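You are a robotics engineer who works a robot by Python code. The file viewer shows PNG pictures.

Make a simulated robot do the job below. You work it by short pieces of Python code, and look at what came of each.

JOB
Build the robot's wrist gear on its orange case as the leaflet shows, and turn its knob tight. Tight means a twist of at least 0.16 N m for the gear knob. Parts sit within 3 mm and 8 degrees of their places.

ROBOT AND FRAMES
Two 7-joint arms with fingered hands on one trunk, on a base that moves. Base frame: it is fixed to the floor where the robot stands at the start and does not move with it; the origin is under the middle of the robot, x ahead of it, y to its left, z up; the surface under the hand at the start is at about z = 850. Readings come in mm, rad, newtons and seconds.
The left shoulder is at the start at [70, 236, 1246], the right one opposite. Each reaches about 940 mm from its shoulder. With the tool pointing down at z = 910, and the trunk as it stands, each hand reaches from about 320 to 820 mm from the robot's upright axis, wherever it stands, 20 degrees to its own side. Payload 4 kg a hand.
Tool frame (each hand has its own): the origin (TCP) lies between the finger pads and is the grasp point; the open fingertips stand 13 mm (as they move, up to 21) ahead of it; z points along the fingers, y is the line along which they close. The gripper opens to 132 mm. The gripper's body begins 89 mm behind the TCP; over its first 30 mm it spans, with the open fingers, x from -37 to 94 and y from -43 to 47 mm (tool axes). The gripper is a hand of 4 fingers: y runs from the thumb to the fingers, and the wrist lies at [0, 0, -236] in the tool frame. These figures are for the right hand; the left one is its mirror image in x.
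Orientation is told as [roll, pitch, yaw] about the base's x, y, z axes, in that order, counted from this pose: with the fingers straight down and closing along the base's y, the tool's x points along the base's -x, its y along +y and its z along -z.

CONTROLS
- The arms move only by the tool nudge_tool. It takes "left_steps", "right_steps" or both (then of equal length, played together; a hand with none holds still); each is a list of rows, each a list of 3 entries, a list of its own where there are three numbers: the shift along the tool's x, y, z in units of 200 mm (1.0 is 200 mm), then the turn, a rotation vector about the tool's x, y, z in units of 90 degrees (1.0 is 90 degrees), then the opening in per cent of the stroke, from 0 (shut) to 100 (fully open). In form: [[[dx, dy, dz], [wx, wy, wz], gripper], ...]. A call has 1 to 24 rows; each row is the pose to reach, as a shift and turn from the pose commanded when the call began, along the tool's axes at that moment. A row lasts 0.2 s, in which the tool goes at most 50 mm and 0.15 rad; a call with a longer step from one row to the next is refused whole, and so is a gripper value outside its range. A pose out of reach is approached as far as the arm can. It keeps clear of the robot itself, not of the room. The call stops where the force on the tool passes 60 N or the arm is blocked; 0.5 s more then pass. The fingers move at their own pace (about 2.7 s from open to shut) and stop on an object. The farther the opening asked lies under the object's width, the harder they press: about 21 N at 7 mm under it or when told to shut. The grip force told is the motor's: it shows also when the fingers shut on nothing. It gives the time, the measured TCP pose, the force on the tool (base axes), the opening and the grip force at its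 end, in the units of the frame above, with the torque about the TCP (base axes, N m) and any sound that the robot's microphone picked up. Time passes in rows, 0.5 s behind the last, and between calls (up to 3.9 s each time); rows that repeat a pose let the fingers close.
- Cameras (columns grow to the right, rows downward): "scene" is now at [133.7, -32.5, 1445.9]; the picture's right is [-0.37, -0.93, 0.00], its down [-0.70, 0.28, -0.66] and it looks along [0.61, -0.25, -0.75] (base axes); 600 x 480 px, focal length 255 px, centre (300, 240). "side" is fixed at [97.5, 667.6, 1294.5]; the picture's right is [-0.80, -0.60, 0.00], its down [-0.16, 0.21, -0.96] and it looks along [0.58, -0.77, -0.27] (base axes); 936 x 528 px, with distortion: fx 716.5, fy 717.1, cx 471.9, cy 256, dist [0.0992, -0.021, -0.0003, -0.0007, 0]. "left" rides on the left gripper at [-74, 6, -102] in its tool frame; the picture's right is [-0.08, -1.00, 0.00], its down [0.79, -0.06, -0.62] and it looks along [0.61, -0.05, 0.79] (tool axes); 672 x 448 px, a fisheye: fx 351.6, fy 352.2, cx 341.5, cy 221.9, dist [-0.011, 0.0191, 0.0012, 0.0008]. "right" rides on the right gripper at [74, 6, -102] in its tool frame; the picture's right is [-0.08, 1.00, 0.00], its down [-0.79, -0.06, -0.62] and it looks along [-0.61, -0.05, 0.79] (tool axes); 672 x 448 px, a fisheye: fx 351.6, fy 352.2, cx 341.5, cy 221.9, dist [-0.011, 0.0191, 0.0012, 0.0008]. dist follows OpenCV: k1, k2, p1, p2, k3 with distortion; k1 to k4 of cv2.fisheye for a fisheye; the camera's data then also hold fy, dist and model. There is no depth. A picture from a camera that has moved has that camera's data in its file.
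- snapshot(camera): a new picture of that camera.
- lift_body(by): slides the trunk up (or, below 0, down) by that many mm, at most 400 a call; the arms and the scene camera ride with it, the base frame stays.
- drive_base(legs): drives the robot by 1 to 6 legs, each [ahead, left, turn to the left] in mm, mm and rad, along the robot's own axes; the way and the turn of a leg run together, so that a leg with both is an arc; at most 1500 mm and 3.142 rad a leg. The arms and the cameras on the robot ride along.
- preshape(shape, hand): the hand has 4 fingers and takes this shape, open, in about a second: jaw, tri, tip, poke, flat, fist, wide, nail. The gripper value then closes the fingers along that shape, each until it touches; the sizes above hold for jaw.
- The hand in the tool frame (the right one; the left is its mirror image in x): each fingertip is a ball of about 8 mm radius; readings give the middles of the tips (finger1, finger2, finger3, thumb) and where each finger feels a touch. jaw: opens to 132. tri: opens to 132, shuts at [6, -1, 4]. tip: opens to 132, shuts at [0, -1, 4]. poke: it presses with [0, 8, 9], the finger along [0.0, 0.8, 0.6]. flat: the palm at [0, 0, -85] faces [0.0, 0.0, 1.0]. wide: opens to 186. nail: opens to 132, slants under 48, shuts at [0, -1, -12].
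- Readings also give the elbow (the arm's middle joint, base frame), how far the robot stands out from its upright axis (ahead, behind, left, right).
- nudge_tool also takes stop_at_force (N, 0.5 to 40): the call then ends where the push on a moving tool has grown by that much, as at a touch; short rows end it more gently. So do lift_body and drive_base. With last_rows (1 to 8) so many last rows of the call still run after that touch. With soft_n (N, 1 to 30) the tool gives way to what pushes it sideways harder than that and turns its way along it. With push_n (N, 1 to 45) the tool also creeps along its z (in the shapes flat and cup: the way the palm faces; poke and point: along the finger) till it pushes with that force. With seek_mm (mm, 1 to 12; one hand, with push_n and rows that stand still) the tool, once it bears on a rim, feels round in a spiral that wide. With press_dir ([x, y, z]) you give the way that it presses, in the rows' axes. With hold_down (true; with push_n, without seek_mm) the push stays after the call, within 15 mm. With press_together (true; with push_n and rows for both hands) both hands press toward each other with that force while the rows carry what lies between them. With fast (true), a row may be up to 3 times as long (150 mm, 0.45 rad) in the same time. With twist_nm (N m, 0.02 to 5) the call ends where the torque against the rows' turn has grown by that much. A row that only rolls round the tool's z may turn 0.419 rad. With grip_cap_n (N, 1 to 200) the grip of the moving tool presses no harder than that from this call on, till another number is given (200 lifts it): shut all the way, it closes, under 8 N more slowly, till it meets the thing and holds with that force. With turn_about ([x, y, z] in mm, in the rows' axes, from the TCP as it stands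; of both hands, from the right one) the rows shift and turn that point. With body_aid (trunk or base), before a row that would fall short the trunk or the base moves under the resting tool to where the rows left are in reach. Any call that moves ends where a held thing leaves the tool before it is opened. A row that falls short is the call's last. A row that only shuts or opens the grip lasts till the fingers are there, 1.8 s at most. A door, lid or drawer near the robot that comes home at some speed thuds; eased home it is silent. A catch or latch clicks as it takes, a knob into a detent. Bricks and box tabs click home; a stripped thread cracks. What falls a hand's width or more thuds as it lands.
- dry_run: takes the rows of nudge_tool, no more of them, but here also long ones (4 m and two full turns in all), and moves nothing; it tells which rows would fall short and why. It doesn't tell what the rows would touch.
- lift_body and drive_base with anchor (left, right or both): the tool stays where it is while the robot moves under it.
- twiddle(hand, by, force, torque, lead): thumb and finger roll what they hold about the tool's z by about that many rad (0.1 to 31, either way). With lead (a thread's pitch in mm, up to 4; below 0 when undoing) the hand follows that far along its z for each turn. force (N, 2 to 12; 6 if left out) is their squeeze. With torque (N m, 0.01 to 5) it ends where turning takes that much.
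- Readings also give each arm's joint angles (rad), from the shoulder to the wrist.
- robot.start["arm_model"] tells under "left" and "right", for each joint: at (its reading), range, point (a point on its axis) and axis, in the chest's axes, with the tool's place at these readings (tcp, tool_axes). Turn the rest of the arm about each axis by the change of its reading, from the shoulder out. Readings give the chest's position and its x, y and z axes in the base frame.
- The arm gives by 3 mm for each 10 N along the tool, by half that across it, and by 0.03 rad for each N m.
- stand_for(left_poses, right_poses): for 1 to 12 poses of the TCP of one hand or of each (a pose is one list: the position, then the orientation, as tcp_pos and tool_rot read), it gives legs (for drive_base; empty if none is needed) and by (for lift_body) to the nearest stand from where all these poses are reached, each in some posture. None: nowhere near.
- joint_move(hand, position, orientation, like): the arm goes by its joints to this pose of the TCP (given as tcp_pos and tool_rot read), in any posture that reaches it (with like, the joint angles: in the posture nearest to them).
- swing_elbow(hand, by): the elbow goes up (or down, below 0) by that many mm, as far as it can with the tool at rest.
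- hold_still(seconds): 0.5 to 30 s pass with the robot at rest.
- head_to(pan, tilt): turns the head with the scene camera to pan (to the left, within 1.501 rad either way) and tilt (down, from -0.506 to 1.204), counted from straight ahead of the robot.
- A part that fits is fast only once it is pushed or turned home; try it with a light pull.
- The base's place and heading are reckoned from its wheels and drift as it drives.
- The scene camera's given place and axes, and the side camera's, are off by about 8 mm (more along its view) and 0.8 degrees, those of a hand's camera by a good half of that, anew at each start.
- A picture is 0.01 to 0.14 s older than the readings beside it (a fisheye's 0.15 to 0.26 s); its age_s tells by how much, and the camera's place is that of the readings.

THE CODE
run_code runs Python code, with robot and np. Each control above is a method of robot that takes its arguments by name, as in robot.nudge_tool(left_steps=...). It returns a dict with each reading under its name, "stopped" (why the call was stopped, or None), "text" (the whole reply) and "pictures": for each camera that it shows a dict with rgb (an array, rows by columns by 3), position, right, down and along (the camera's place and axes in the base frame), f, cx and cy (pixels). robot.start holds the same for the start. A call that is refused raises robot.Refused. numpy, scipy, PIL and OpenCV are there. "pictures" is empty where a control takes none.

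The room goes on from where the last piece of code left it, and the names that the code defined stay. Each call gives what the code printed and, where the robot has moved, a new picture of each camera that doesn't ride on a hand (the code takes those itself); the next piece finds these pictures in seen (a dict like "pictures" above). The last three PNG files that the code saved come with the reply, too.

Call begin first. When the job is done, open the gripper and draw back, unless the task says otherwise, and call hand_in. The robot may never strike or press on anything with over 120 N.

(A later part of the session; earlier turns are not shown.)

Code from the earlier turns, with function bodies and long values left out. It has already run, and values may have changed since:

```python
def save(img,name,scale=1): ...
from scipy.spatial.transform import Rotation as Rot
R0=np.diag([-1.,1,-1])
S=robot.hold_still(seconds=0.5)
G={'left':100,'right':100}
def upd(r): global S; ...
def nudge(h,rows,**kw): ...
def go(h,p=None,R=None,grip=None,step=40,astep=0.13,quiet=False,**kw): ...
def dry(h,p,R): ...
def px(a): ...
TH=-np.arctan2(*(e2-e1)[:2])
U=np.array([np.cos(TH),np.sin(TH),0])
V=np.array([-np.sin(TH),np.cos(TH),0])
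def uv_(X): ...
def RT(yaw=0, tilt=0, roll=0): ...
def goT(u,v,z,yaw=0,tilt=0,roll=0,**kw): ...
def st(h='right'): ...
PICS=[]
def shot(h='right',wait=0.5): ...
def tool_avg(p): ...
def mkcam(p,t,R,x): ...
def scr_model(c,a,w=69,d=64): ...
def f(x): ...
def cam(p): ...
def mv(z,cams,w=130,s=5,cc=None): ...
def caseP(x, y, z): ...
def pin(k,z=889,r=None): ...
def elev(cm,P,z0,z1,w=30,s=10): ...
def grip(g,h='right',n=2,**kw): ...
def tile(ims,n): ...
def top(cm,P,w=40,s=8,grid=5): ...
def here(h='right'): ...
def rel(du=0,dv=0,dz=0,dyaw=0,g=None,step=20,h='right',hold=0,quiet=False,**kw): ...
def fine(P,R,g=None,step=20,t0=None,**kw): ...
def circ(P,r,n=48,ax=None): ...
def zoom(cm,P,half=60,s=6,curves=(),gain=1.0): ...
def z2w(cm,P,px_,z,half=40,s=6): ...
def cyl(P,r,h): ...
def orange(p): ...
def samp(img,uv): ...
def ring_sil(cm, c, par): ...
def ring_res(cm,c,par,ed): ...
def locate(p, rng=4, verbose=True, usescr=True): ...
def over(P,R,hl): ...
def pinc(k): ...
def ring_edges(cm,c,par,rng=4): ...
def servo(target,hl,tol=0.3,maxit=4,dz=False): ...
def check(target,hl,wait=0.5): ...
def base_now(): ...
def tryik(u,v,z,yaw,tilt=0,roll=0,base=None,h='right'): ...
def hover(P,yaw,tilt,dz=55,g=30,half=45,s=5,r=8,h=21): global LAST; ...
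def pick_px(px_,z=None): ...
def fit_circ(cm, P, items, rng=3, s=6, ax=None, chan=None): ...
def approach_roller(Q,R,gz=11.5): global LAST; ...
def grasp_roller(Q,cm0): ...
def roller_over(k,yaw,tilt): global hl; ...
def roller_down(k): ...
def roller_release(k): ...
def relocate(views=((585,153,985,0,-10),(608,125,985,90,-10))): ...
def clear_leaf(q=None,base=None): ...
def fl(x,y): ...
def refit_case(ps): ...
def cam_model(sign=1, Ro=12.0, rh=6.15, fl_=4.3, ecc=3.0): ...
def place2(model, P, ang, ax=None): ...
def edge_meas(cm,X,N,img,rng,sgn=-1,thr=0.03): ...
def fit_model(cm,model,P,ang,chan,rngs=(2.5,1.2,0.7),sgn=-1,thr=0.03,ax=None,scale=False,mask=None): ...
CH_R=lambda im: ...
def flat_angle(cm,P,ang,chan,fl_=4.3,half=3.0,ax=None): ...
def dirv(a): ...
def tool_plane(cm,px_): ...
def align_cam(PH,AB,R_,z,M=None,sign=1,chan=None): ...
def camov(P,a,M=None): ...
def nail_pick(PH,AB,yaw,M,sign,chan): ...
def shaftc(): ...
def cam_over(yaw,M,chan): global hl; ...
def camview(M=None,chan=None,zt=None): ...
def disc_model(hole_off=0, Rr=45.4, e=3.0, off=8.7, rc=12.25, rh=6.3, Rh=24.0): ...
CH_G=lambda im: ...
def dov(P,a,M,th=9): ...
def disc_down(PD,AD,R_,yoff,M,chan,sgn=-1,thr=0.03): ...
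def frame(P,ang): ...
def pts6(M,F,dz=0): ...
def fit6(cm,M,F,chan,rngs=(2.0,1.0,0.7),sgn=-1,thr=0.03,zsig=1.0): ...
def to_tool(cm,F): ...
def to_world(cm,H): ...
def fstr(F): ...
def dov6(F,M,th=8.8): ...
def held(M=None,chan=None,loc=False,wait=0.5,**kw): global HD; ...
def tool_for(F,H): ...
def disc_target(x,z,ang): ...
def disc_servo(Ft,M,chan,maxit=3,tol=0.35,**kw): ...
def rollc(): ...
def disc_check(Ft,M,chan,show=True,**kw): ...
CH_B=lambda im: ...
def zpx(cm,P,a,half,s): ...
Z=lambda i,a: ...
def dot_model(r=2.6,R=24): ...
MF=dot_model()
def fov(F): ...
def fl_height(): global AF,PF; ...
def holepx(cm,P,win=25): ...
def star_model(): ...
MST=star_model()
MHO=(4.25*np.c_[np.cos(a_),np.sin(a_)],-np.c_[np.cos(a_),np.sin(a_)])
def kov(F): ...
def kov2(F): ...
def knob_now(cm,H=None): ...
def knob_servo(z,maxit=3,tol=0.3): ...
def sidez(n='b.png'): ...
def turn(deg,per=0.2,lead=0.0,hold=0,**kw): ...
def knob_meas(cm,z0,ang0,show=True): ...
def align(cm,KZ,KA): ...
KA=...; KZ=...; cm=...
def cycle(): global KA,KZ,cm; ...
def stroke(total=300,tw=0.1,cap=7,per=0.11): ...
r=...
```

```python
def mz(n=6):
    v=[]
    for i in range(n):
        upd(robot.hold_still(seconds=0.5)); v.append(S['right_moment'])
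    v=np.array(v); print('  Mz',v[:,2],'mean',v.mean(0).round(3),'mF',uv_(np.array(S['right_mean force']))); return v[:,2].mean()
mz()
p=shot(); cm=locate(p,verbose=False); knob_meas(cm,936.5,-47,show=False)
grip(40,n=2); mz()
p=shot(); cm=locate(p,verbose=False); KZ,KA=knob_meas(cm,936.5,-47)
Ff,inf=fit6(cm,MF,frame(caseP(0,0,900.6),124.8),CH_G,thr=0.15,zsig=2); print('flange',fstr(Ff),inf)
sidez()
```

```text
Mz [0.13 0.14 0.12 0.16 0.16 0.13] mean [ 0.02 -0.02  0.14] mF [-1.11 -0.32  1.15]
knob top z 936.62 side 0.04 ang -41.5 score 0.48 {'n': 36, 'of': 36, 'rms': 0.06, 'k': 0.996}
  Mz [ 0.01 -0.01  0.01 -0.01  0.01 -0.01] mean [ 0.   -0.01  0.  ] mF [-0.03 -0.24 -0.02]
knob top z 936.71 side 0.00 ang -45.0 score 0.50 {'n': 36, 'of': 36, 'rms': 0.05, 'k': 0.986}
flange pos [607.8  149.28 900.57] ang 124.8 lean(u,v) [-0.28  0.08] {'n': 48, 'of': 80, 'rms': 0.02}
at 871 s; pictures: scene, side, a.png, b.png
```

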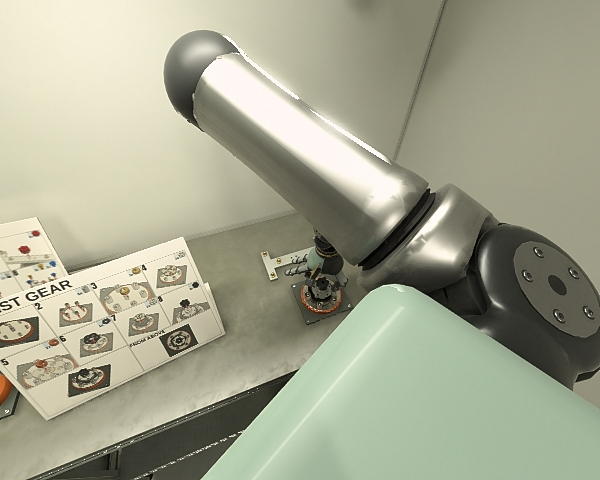

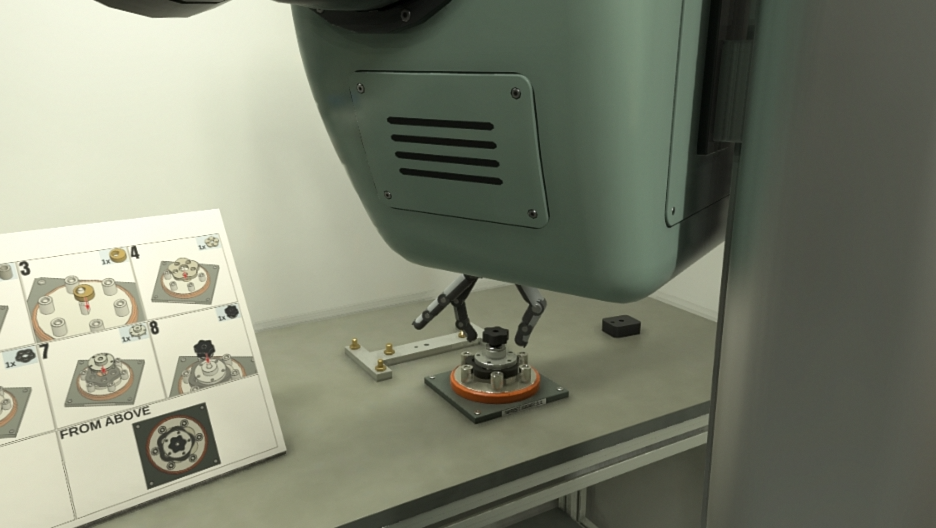

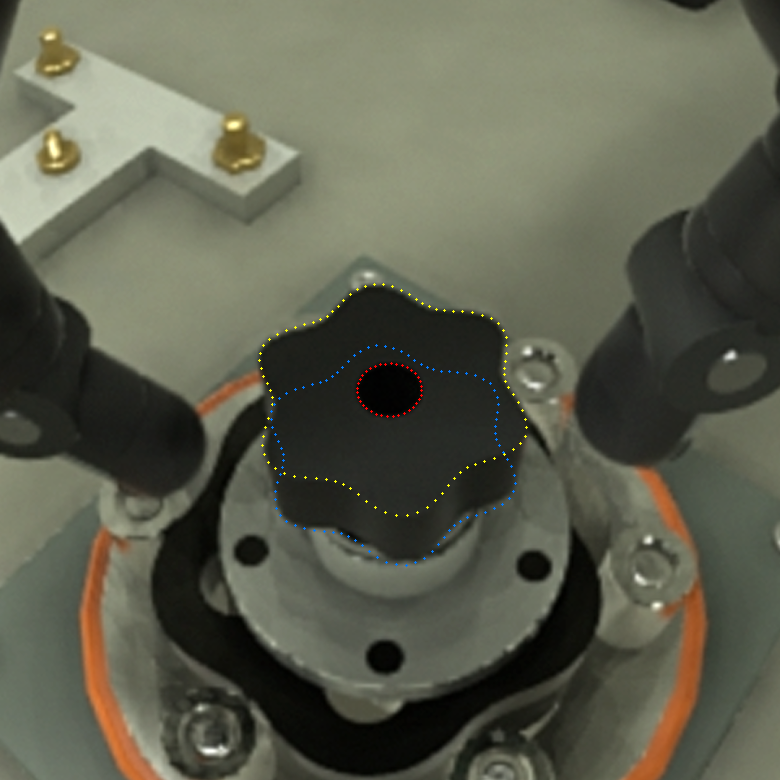

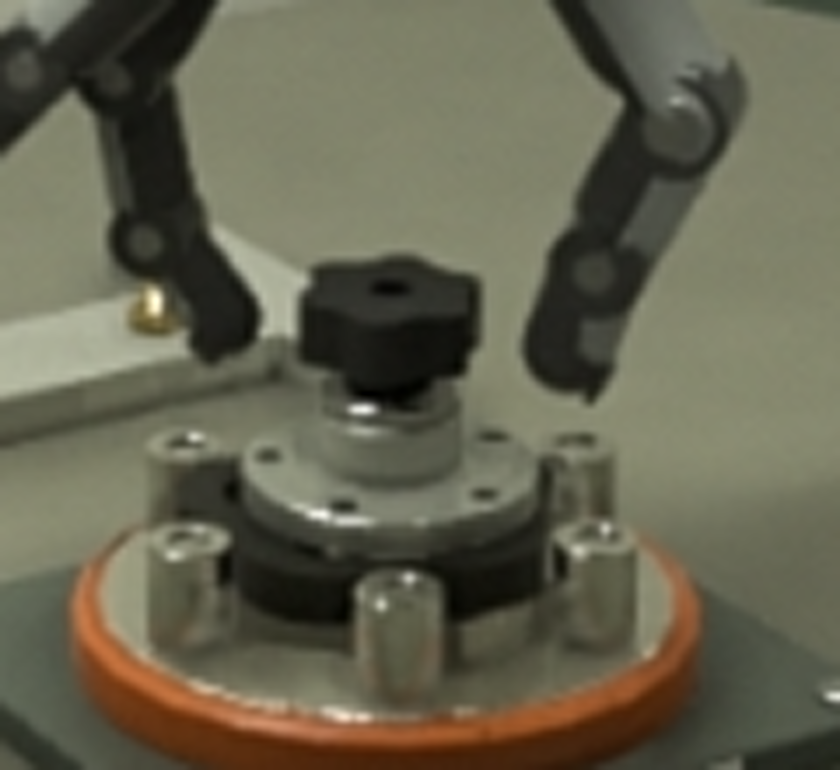

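```python
rel(0,0,45,step=15)
goT(608,150,985,10,0,0,grip=70)
Pv=caseP(0,0,945)-55*dirv(70)
r=dry('right',Pv+[0,0,35],RT(70,0,0)); go('right',Pv+[0,0,35],RT(70,0,0),quiet=True)
r=dry('right',Pv,RT(70,48,0))
if 'every row' in r['text']:
    go('right',Pv,RT(70,48,0),quiet=True); st()
    p=shot(); cmv=cam(p); print(uv_(cmv['position']))
    save(zoom(cmv,caseP(0,0,905),130,3.4,(),1.3),'a.png')
    e_=elev(cmv,caseP(0,0,0),865,950,w=90,s=10); save(np.clip(e_*1.3,0,255).astype(np.uint8),'b.png')
```

```text
t 871.6 uvz [607.1  149.78 976.5 ] yaw,tilt,roll [-46.96  -0.     0.23] F [-0.35  0.08  0.1 ] M [0.03, 0.0, 0.01] w 52.7 gf 0.1 stop: None
t 873.8 uvz [608.09 148.88 985.8 ] yaw,tilt,roll [10.11 -0.    0.06] F [-0.24  0.34  0.  ] M [0.02, -0.01, 0.0] w 92.6 gf 0.1 stop: None
every row is in reach
right fingertips at the last pose, as now bent (base frame): [[493.0, -73.0, 992.0], [545.0, -88.0, 974.0], [523.0, -38.0, 992.0], [627.0, -161.0, 976.0]]
every row is in reach
right fingertips at the last pose, as now bent (base frame): [[492.0, -73.0, 935.0], [547.0, -84.0, 941.0], [512.0, -50.0, 970.0], [629.0, -158.0, 942.0]]
t 878.4 uvz [587.68  97.92 944.6 ] yaw,tilt,roll [69.52 47.84  0.06] F [-0.09 -0.04  0.4 ] M [-0.02, -0.01, 0.02] w 92.6 gf 0.1 stop: None
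[540.82 -15.28 959.38]
at 879 s; pictures: scene, side, a.png, b.png
```

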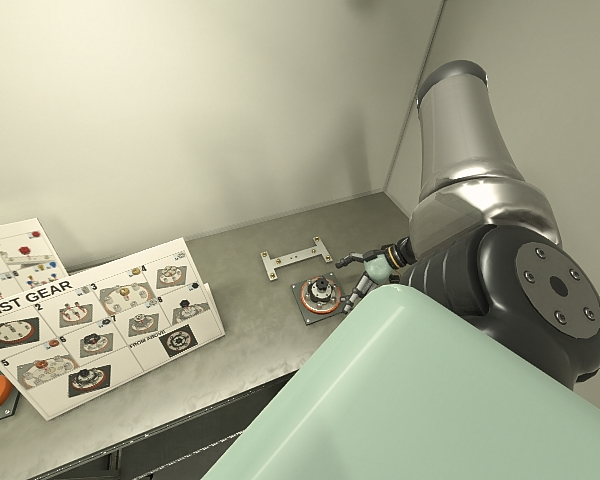

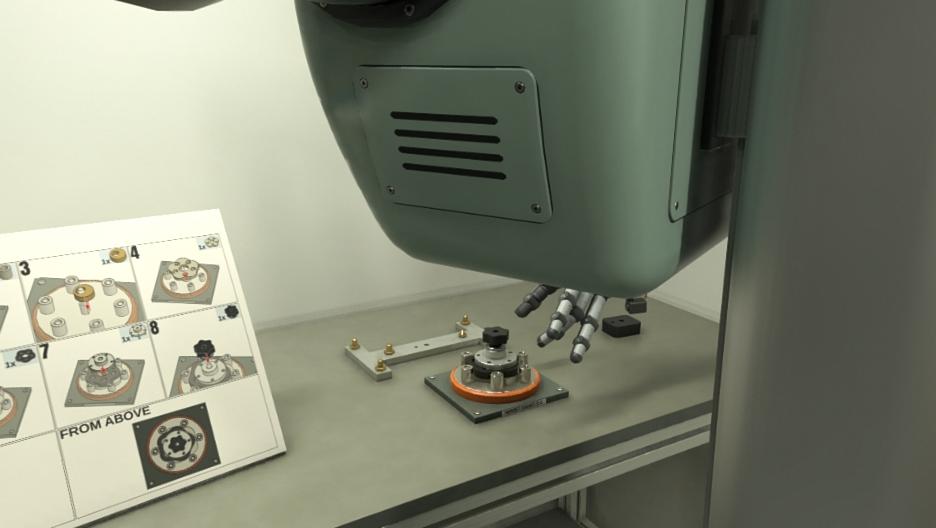

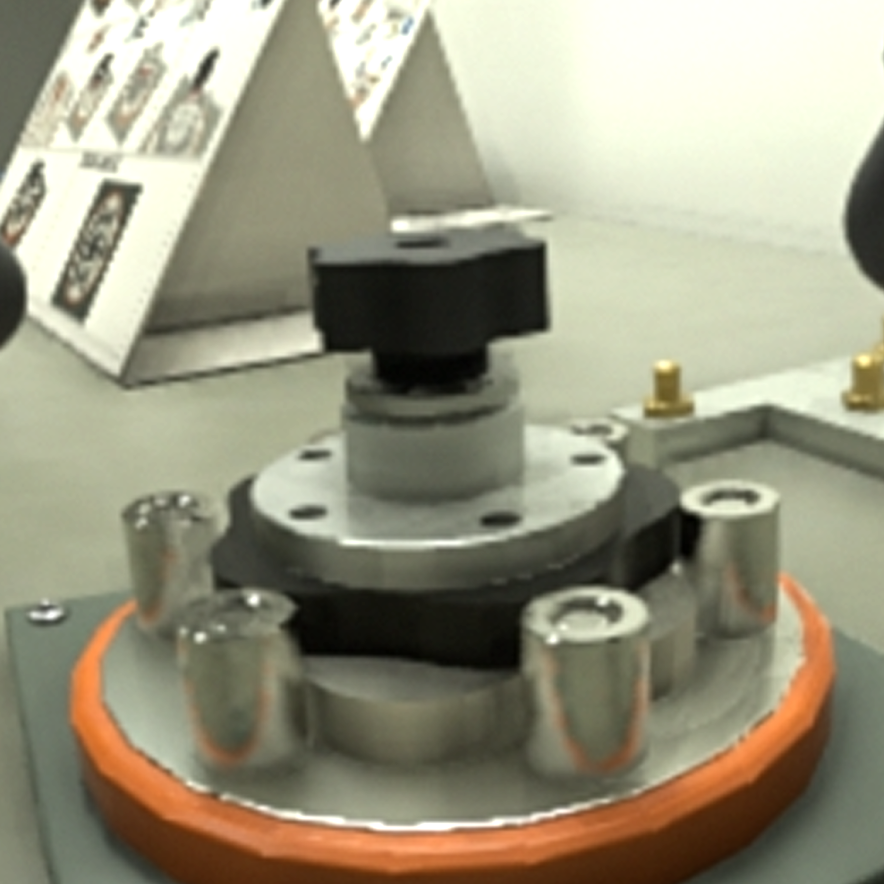

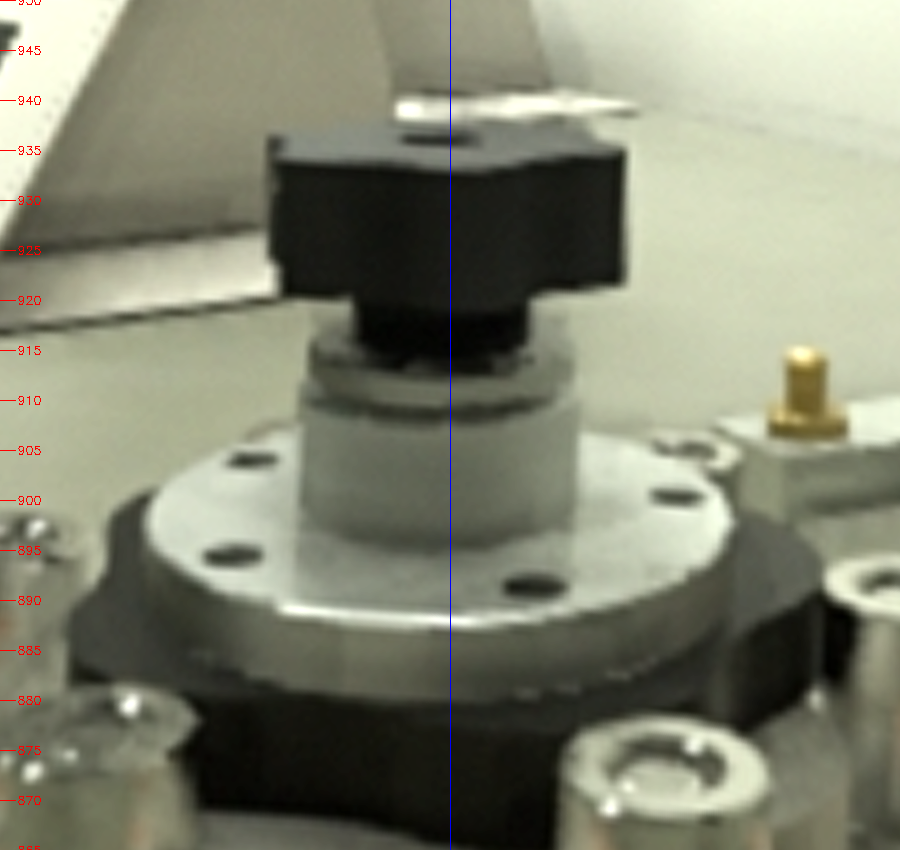

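```python
Pv=caseP(0,0,930)-15*dirv(70)
r=dry('right',Pv,RT(70,60,0))
if 'every row' in r['text']:
    go('right',Pv,RT(70,60,0),quiet=True,step=8,astep=0.04,stop_at_force=4); st()
    p=shot(); cmv=cam(p); print(uv_(cmv['position']))
    save(zoom(cmv,caseP(0,0,905),150,3,(),1.3),'a.png')
    e_=elev(cmv,caseP(0,0,0),865,945,w=80,s=12); save(np.clip(e_*1.3,0,255).astype(np.uint8),'b.png')
```

```text
every row is in reach
right fingertips at the last pose, as now bent (base frame): [[521.0, -42.0, 916.0], [575.0, -54.0, 927.0], [535.0, -25.0, 956.0], [657.0, -128.0, 929.0]]
t 881.3 uvz [603.82 135.93 931.5 ] yaw,tilt,roll [70.32 60.33 -0.17] F [ 0.74  0.29 -0.5 ] M [0.05, 0.0, 0.04] w 92.6 gf 0.0 stop: None
[556.35  21.68 918.89]
at 882 s; pictures: scene, side, a.png, b.png
```

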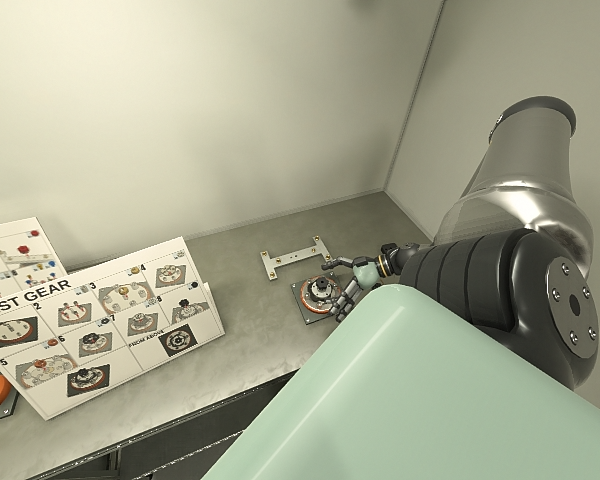

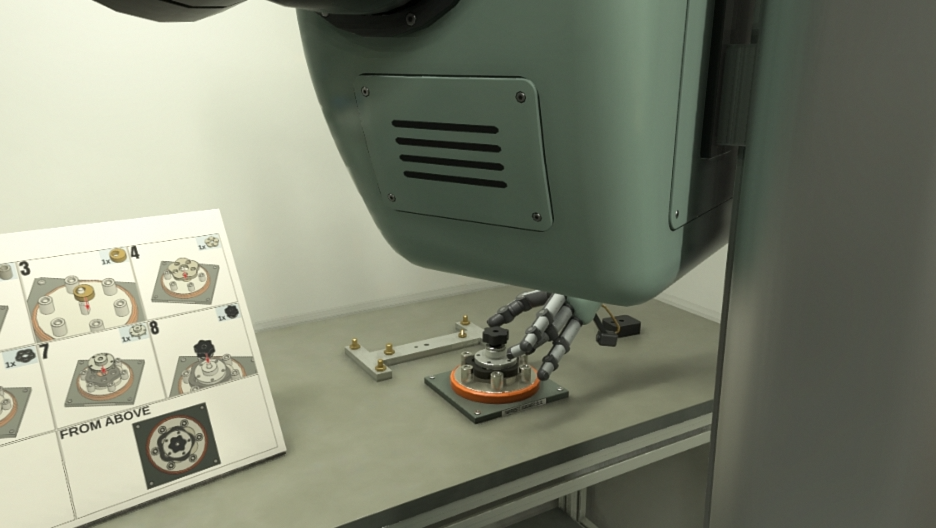

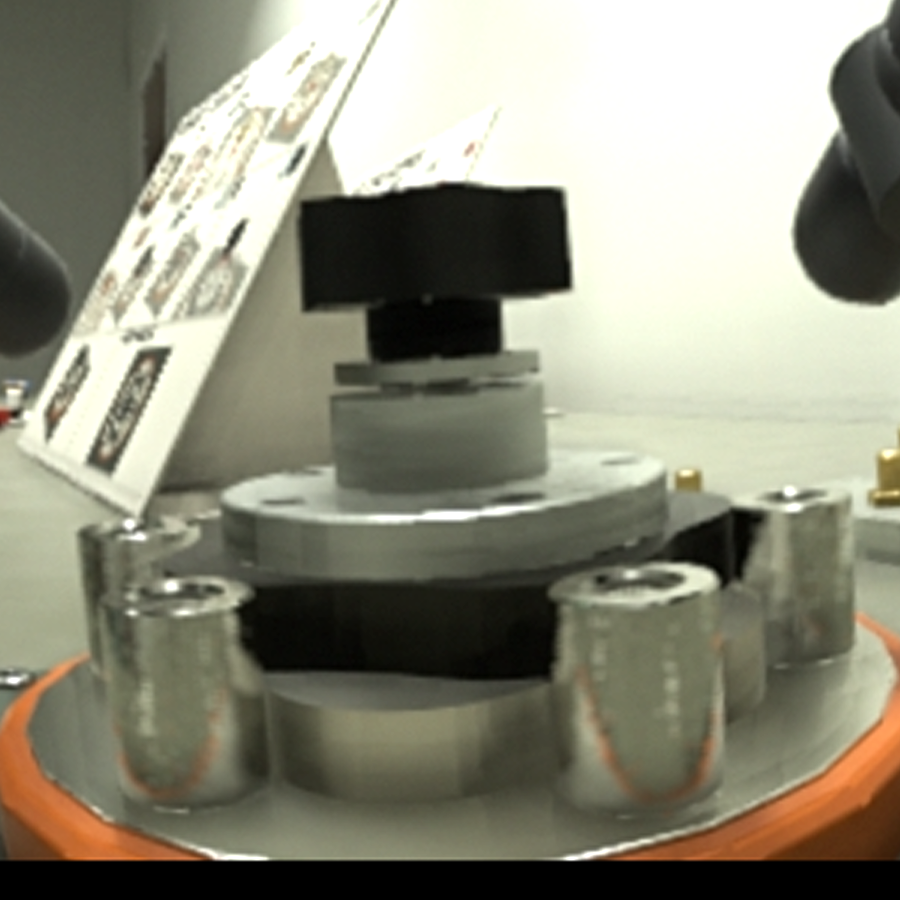

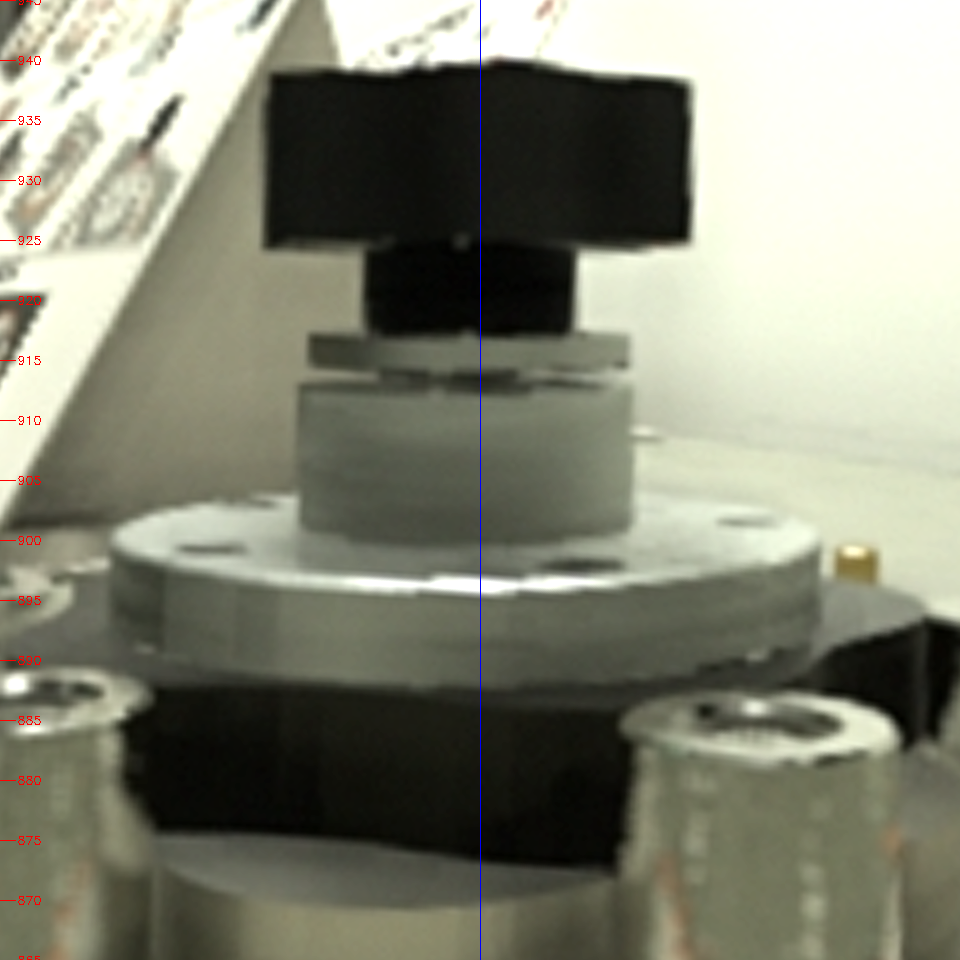

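```python
Pv=caseP(0,0,960)-55*dirv(70)
go('right',Pv,RT(70,48,0),quiet=True,step=15,astep=0.06)
go('right',Pv+[0,0,25],RT(75,0,0),quiet=True)
goT(608.1,149.6,965,75,0,0,grip=42)
p=shot(); cm=locate(p); KZ,KA=knob_meas(cm,936.7,75)
print(cm['R'].T@(caseP(0,0,KZ)-cm['t']))
```

```text
t 887.1 uvz [606.02 151.72 965.1 ] yaw,tilt,roll [74.79 -0.    0.11] F [-0.56 -0.76 -0.3 ] M [-0.03, -0.02, -0.01] w 55.1 gf 0.0 stop: None
locate: ring pts 77 screws [1, 2, 3] shift [-0.08 -0.55 -0.56] rot [-0.03  0.03 -0.  ] rms 0.34
knob top z 936.09 side 0.08 ang 76.5 score 0.38 {'n': 36, 'of': 36, 'rms': 0.08, 'k': 0.967}
[ 0.84 -1.96 27.83]
at 888 s; pictures: scene, side, a.png
```

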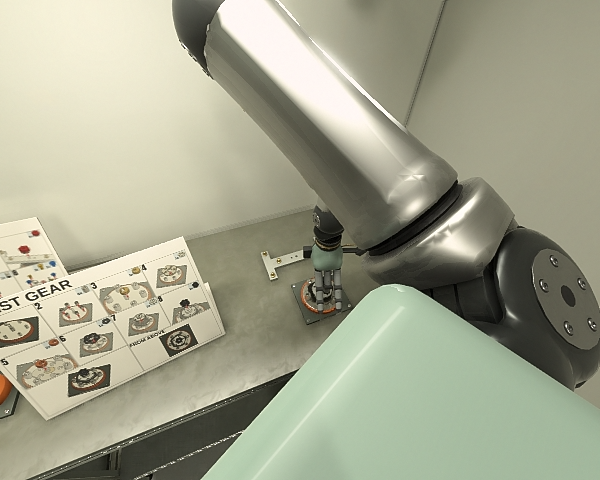

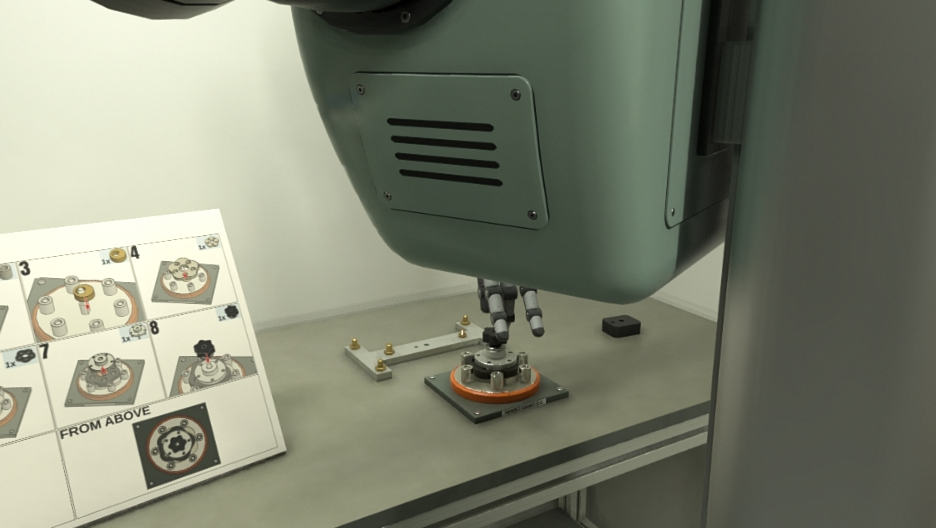

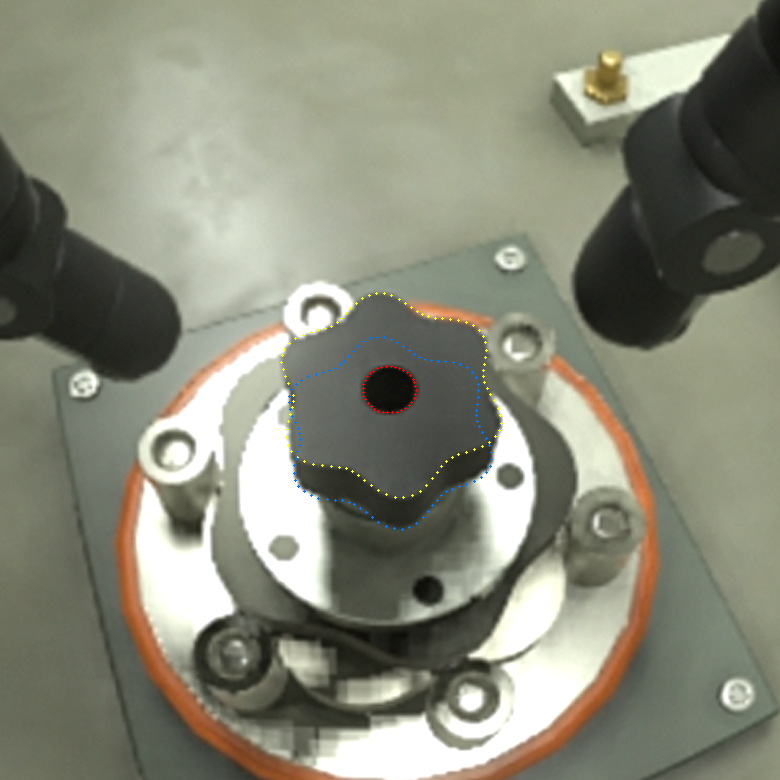

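```python
goT(608.1,149.6,962,16.5,0,0,grip=42)
p=shot(); cm=locate(p,verbose=False); d=cm['R'].T@(caseP(0,0,936.6)-cm['t'])-np.array([0,-0.2,-2.6])
n=6; nudge('right',[[(d*(i+1)/n/200).tolist(),[0,0,0],42.] for i in range(n)],stop_at_force=4); st()
p=shot(); cm=locate(p,verbose=False); KZ,KA=knob_meas(cm,936.6,16.5,show=False); align(cm,KZ,KA)
grip(12,n=3,grip_cap_n=12); st(); mz(4)
p=shot(); cm=locate(p,verbose=False); knob_meas(cm,936.6,KA,show=False)
LOG=[]
for i in range(4):
    r=turn(4,per=0.025,twist_nm=0.15); m=mz(5)
    p=shot(wait=0); cm=locate(p,verbose=False); z_,a_=knob_meas(cm,936.6,KA-4*i,show=True); LOG.append((a_,m))
    if m>0.2 or r['stopped']: break
print(LOG)
```

```text
t 890.4 uvz [607.39 146.56 961.1 ] yaw,tilt,roll [16.81  0.11  0.4 ] F [ 0.44 -0.58  0.8 ] M [0.02, -0.02, 0.01] w 56.0 gf 0.1 stop: None
t 892.5 uvz [608.3  149.17 932.8 ] yaw,tilt,roll [16.81  0.11  0.4 ] F [-0.3  -0.33  0.4 ] M [0.01, -0.01, -0.02] w 56.0 gf 0.2 stop: None
knob top z 936.57 side 0.00 ang 15.5 score 0.50 {'n': 36, 'of': 36, 'rms': 0.09, 'k': 0.978}
  align [-0.01  0.32 -1.24] [0.39 0.05 1.27]
t 895.5 uvz [607.85 150.61 934.2 ] yaw,tilt,roll [15.49  0.06 -0.52] F [-0.71  1.55 -0.2 ] M [0.04, -0.01, 0.01] w 26.0 gf 11.5 stop: None
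    ['right_touch: [-, [0.1, 15.2, 5.4], -, [0.4, -16.1, 2.3]]']
  Mz [ 0.01  0.03 -0.03  0.03] mean [0.05 0.02 0.01] mF [-0.17  0.13 -0.06]
knob top z 936.48 side 0.12 ang 19.5 score 0.48 {'n': 36, 'of': 36, 'rms': 0.04, 'k': 0.985}
t 899.3 uvz [608.07 150.59 934.1 ] yaw,tilt,roll [12.63 -0.17 -0.29] F [-2.14 -0.84  0.9 ] M [0.02, 0.02, 0.16] w 25.9 gf 11.6 stop: stopped in row 3 (right hand): the torque grew by the amount asked; the commanded pose is now the measured one
    ['right_touch: [-, [-0.8, 14.8, 5.1], -, [0.7, -16.1, 3.9]]', 'stopped in row 3 (right hand): the torque grew by the amount asked; the commanded pose is now the measured one']
   J7 1.499
  Mz [0.17 0.18 0.15 0.15 0.18] mean [0.03 0.02 0.17] mF [-1.92 -0.68  0.44]
knob top z 936.57 side 0.05 ang 18.5 score 0.48 {'n': 36, 'of': 36, 'rms': 0.0, 'k': 0.984}
[(np.float64(18.5), np.float64(0.166))]
at 902 s; pictures: scene, side, a.png
```

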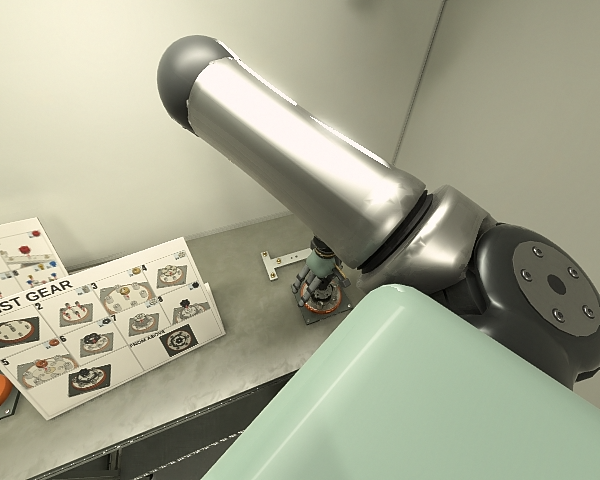

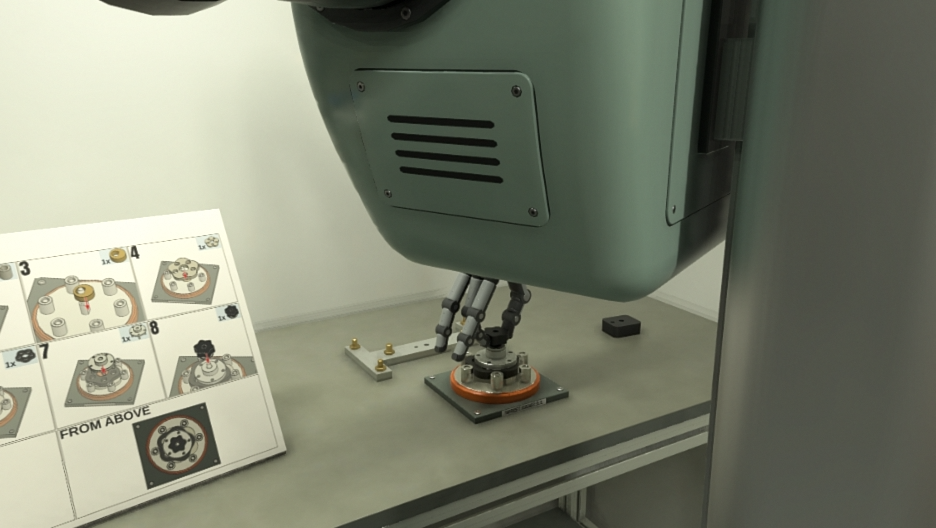

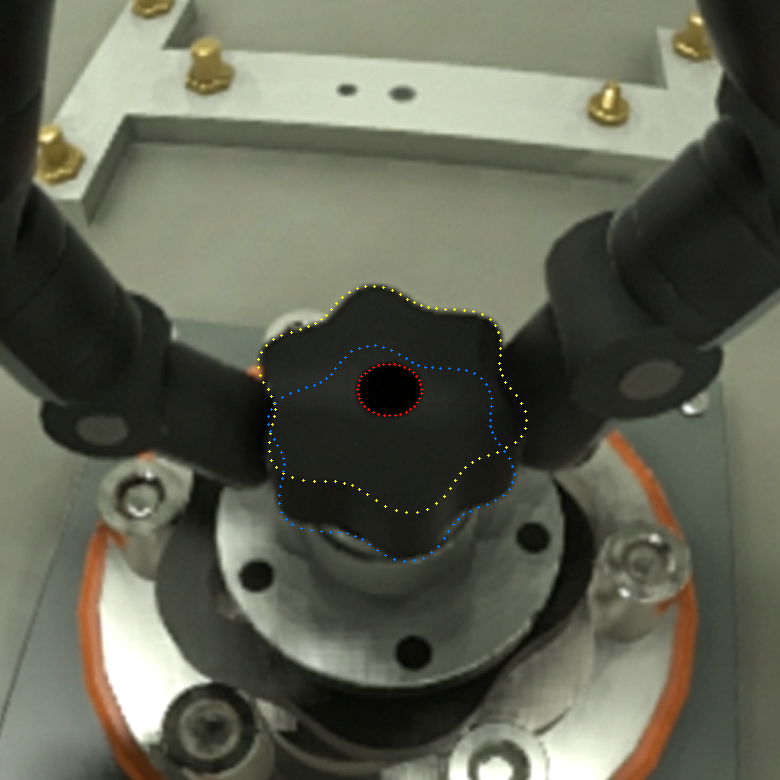

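```python
def knob_ang(cm,z,a):
    X0=caseP(0,0,z); img=CH_G(cm['rgb'].astype(np.float32)); dv=X0-cm['position']; dv[2]=0; dv/=np.linalg.norm(dv); P=X0.copy()
    for rng in (1.5,0.9,0.6):
        Xs,N=place2(MST,P,a); t,w,ok=edge_meas(cm,Xs,N,img,rng,+1,0.25); ok&=((Xs-P)@dv>7)
        Xh,Nh=place2(MHO,P,0); th,wh,okh=edge_meas(cm,Xh,Nh,img,rng,-1,0.02)
        A=np.r_[np.c_[N@U,N@V,(np.cross([0,0,1],Xs-P)*N).sum(1),np.ones(len(N)),np.zeros(len(N))],np.c_[Nh@U,Nh@V,np.zeros((len(Nh),2)),np.ones(len(Nh))]]
        tt=np.r_[t,th]; o=np.r_[ok,okh]; wt=o*1.
        for it in range(5):
            x=np.linalg.lstsq(A*wt[:,None],tt*wt,rcond=None)[0]; r=tt-A@x; wt=o/np.sqrt(1+(r/0.2)**2)
        P=P+x[0]*U+x[1]*V; a+=np.degrees(x[2])
    return round(float(a),2),int(ok.sum())
for pp in PICS[-3:]:
    print(knob_ang(locate(pp,verbose=False),936.6,16))
for i in range(4):
    r=turn(2.5,per=0.015,twist_nm=0.07); m=mz(5)
    p=shot(wait=0); cm=locate(p,verbose=False); a_=knob_ang(cm,936.6,15); print('knob ang',a_,'Mz',round(m,3))
    if m>0.23: break
save(zoom(cm,caseP(0,0,936.6),150,2.6,kov2(frame(caseP(0,0,936.6),a_[0])),1.2),'a.png')
```

```text
(16.67, 29)
(16.78, 32)
(15.81, 33)
t 902.9 uvz [607.83 150.92 934.5 ] yaw,tilt,roll [10.39 -0.46 -0.17] F [ 0.59 -0.95  0.  ] M [0.01, 0.01, 0.23] w 25.8 gf 12.4 stop: None
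    ['right_touch: [-, [-0.8, 15.4, 5.1], -, [0.7, -16.5, 2.9]]']
   J7 1.553
  Mz [0.25 0.2  0.21 0.21 0.21] mean [0.02 0.   0.22] mF [ 1.12 -0.98  0.51]
knob ang (14.42, 32) Mz 0.216
t 906.7 uvz [607.9  150.74 934.4 ] yaw,tilt,roll [ 7.87 -0.29 -0.4 ] F [-0.16  0.69  0.  ] M [0.05, 0.01, 0.25] w 25.7 gf 12.3 stop: None
    ['right_touch: [-, [-1.1, 14.7, 5.6], -, [1.2, -15.9, 2.7]]']
   J7 1.597
  Mz [0.29 0.24 0.23 0.22 0.24] mean [0.05 0.02 0.24] mF [ 0.03  1.95 -0.25]
knob ang (12.49, 33) Mz 0.244
at 909 s; pictures: scene, side, a.png
```

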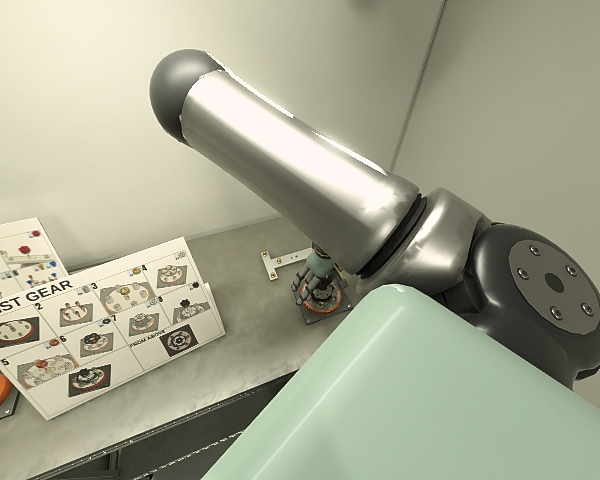

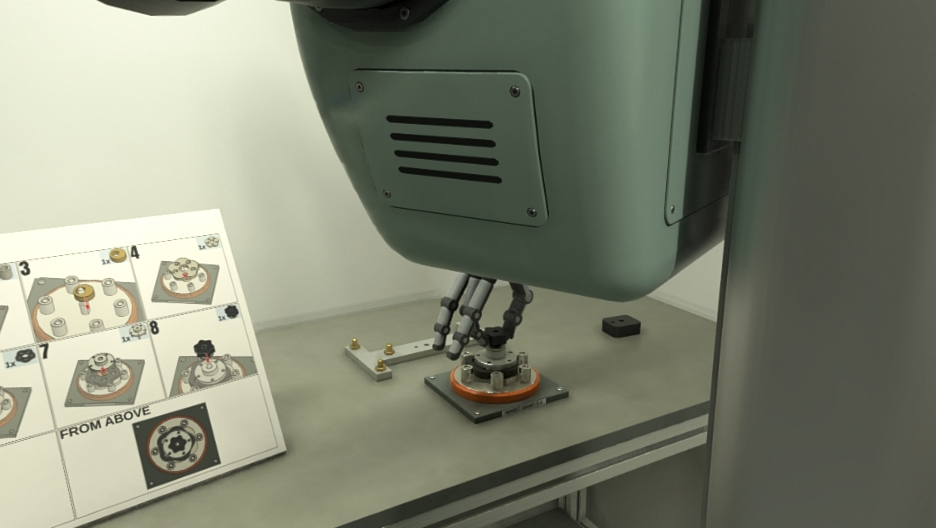

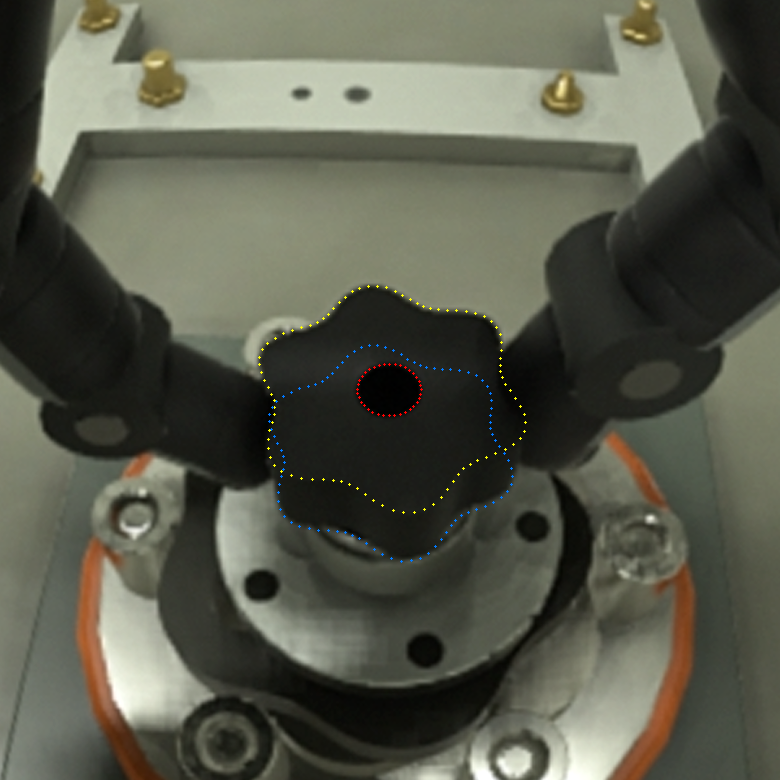

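```python
r=turn(2.0,per=0.012,twist_nm=0.07); m=mz(10)
p=shot(wait=0); cm=locate(p,verbose=False); a_=knob_ang(cm,936.6,11); print('knob ang',a_,'Mz',round(m,3))
print(S['text'])
```

```text
t 910.0 uvz [608.03 150.68 934.5 ] yaw,tilt,roll [ 6.1  -0.46 -0.46] F [ 0.16  1.24 -0.1 ] M [0.08, 0.0, 0.27] w 25.7 gf 11.8 stop: None
    ['right_touch: [-, [-0.9, 14.1, 5.1], -, [2.2, -16.5, 3.1]]']
   J7 1.627
  Mz [0.26 0.28 0.28 0.27 0.24 0.24 0.23 0.26 0.21 0.25] mean [0.06 0.01 0.25] mF [-1.1   0.26  0.31]
knob ang (11.19, 34) Mz 0.252
clock: 915.1
left_tcp_pos: [595.9, 625.8, 1249.8]
left_tool_rot: [-0.004, 0.0, 0.364]
left_contact_force: [-0.6, -1.0, 0.3]
left_mean force: [-0.04, -0.03, -0.26]
left_moment: [-0.01, 0.01, 0.0]
left_width: 131.9
left_gripper_force: 0.1
left_shape: jaw
left_fingertips: [[-23.1, 74.0, 5.0], [-0.2, 73.8, 4.7], [23.0, 73.5, 5.0], [0.1, -76.1, 3.2]]
left_joint angles: [2.889, 1.038, -2.428, 2.33, -1.468, 0.644, -1.792]
left_elbow: [361.2, 809.5, 1551.0]
right_tcp_pos: [621.1, -81.4, 934.5]
right_tool_rot: [-0.005, 0.009, -0.268]
right_contact_force: [-0.3, 0.2, 0.3]
right_mean force: [-0.93, 0.64, 0.31]
right_moment: [0.05, 0.02, 0.25]
right_width: 25.7
right_gripper_force: 11.9
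right_shape: tip
right_fingertips: [[22.8, 89.1, -1.6], [0.0, 19.1, 5.1], [-23.4, 78.1, 4.1], [0.3, -23.5, 2.6]]
right_touch: [-, [-0.9, 15.8, 4.5], -, [1.0, -16.1, 2.9]]
right_joint angles: [1.873, -0.169, 2.393, 2.218, 0.766, -0.162, 1.627]
right_elbow: [677.0, 105.8, 1448.7]
trunk travel left (down, up): [-851.0, 89.0]
robot x, y, heading: [256.2, 273.0, 0.067]
stands out: [478.0, 288.0, 605.0, 448.0]
chest position: [259.9, 278.7, 1371.8]
chest axes: [[0.9977, 0.0671, -0.0028], [-0.0671, 0.9977, -0.0006], [0.0027, 0.0008, 1.0]]
head pan, tilt: [-0.799, 0.85]
at 915 s; pictures: scene, side
```

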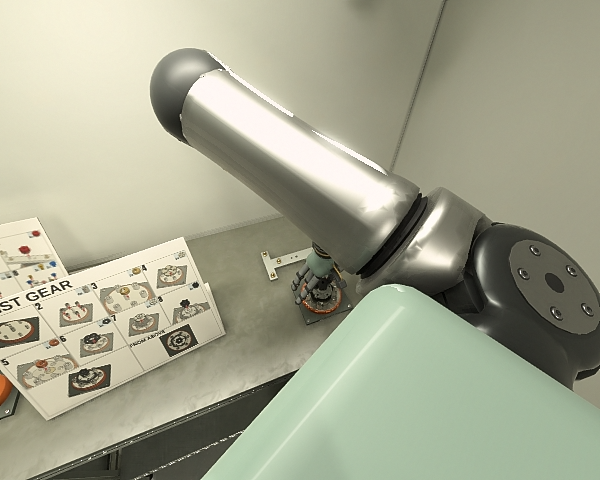

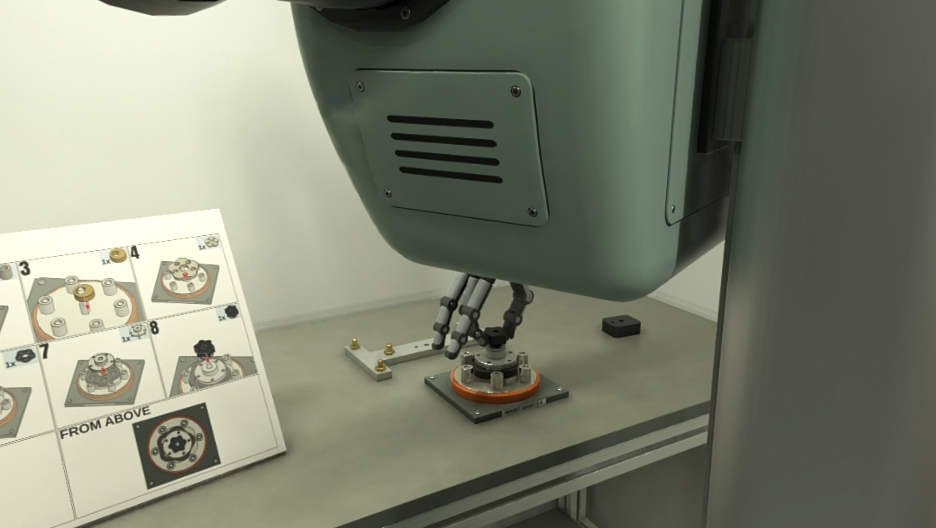

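```python
grip(42,n=2); st()
p=shot(wait=2); cm=locate(p,verbose=False); print('knob ang',knob_ang(cm,936.6,11)); knob_meas(cm,936.6,11,show=False)
rel(0,0,40,step=10)
goT(600,150,1000,0,0,0,grip=100)
p=shot(); cm=locate(p); print('knob ang',knob_ang(cm,936.6,11)); knob_meas(cm,936.6,11,show=False)
Ff,inf=fit6(cm,MF,frame(caseP(0,0,900.6),124.8),CH_G,thr=0.15,zsig=2); print('flange',fstr(Ff),inf)
save(zoom(cm,caseP(0,0,895),130,3.4,(),1.2),'a.png')
```

```text
t 916.8 uvz [608.61 148.65 934.9 ] yaw,tilt,roll [ 5.81 -0.34 -0.4 ] F [-0.89  0.62  0.3 ] M [0.0, 0.01, 0.01] w 54.3 gf 0.1 stop: None
knob ang (11.45, 34)
knob top z 936.29 side 0.09 ang 9.5 score 0.50 {'n': 36, 'of': 36, 'rms': 0.01, 'k': 0.979}
t 920.2 uvz [608.12 149.64 976.1 ] yaw,tilt,roll [ 5.81 -0.34 -0.4 ] F [0.62 0.35 0.1 ] M [0.0, 0.01, 0.0] w 54.3 gf 0.0 stop: None
t 920.9 uvz [599.5 149.7 998.5] yaw,tilt,roll [-0.38  0.23  0.06] F [ 0.05 -0.41 -0.3 ] M [-0.02, 0.04, 0.03] w 83.2 gf 0.1 stop: None
locate: ring pts 81 screws [0, 1, 2, 3] shift [-0.46  0.04 -0.37] rot [0.   0.02 0.01] rms 0.33
knob ang (11.26, 16)
knob top z 936.40 side 0.04 ang 10.5 score 0.49 {'n': 36, 'of': 36, 'rms': 0.08, 'k': 0.95}
flange pos [608.06 149.33 899.56] ang 124.6 lean(u,v) [-0.38  0.37] {'n': 56, 'of': 80, 'rms': 0.1}
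at 922 s; pictures: scene, side, a.png
```

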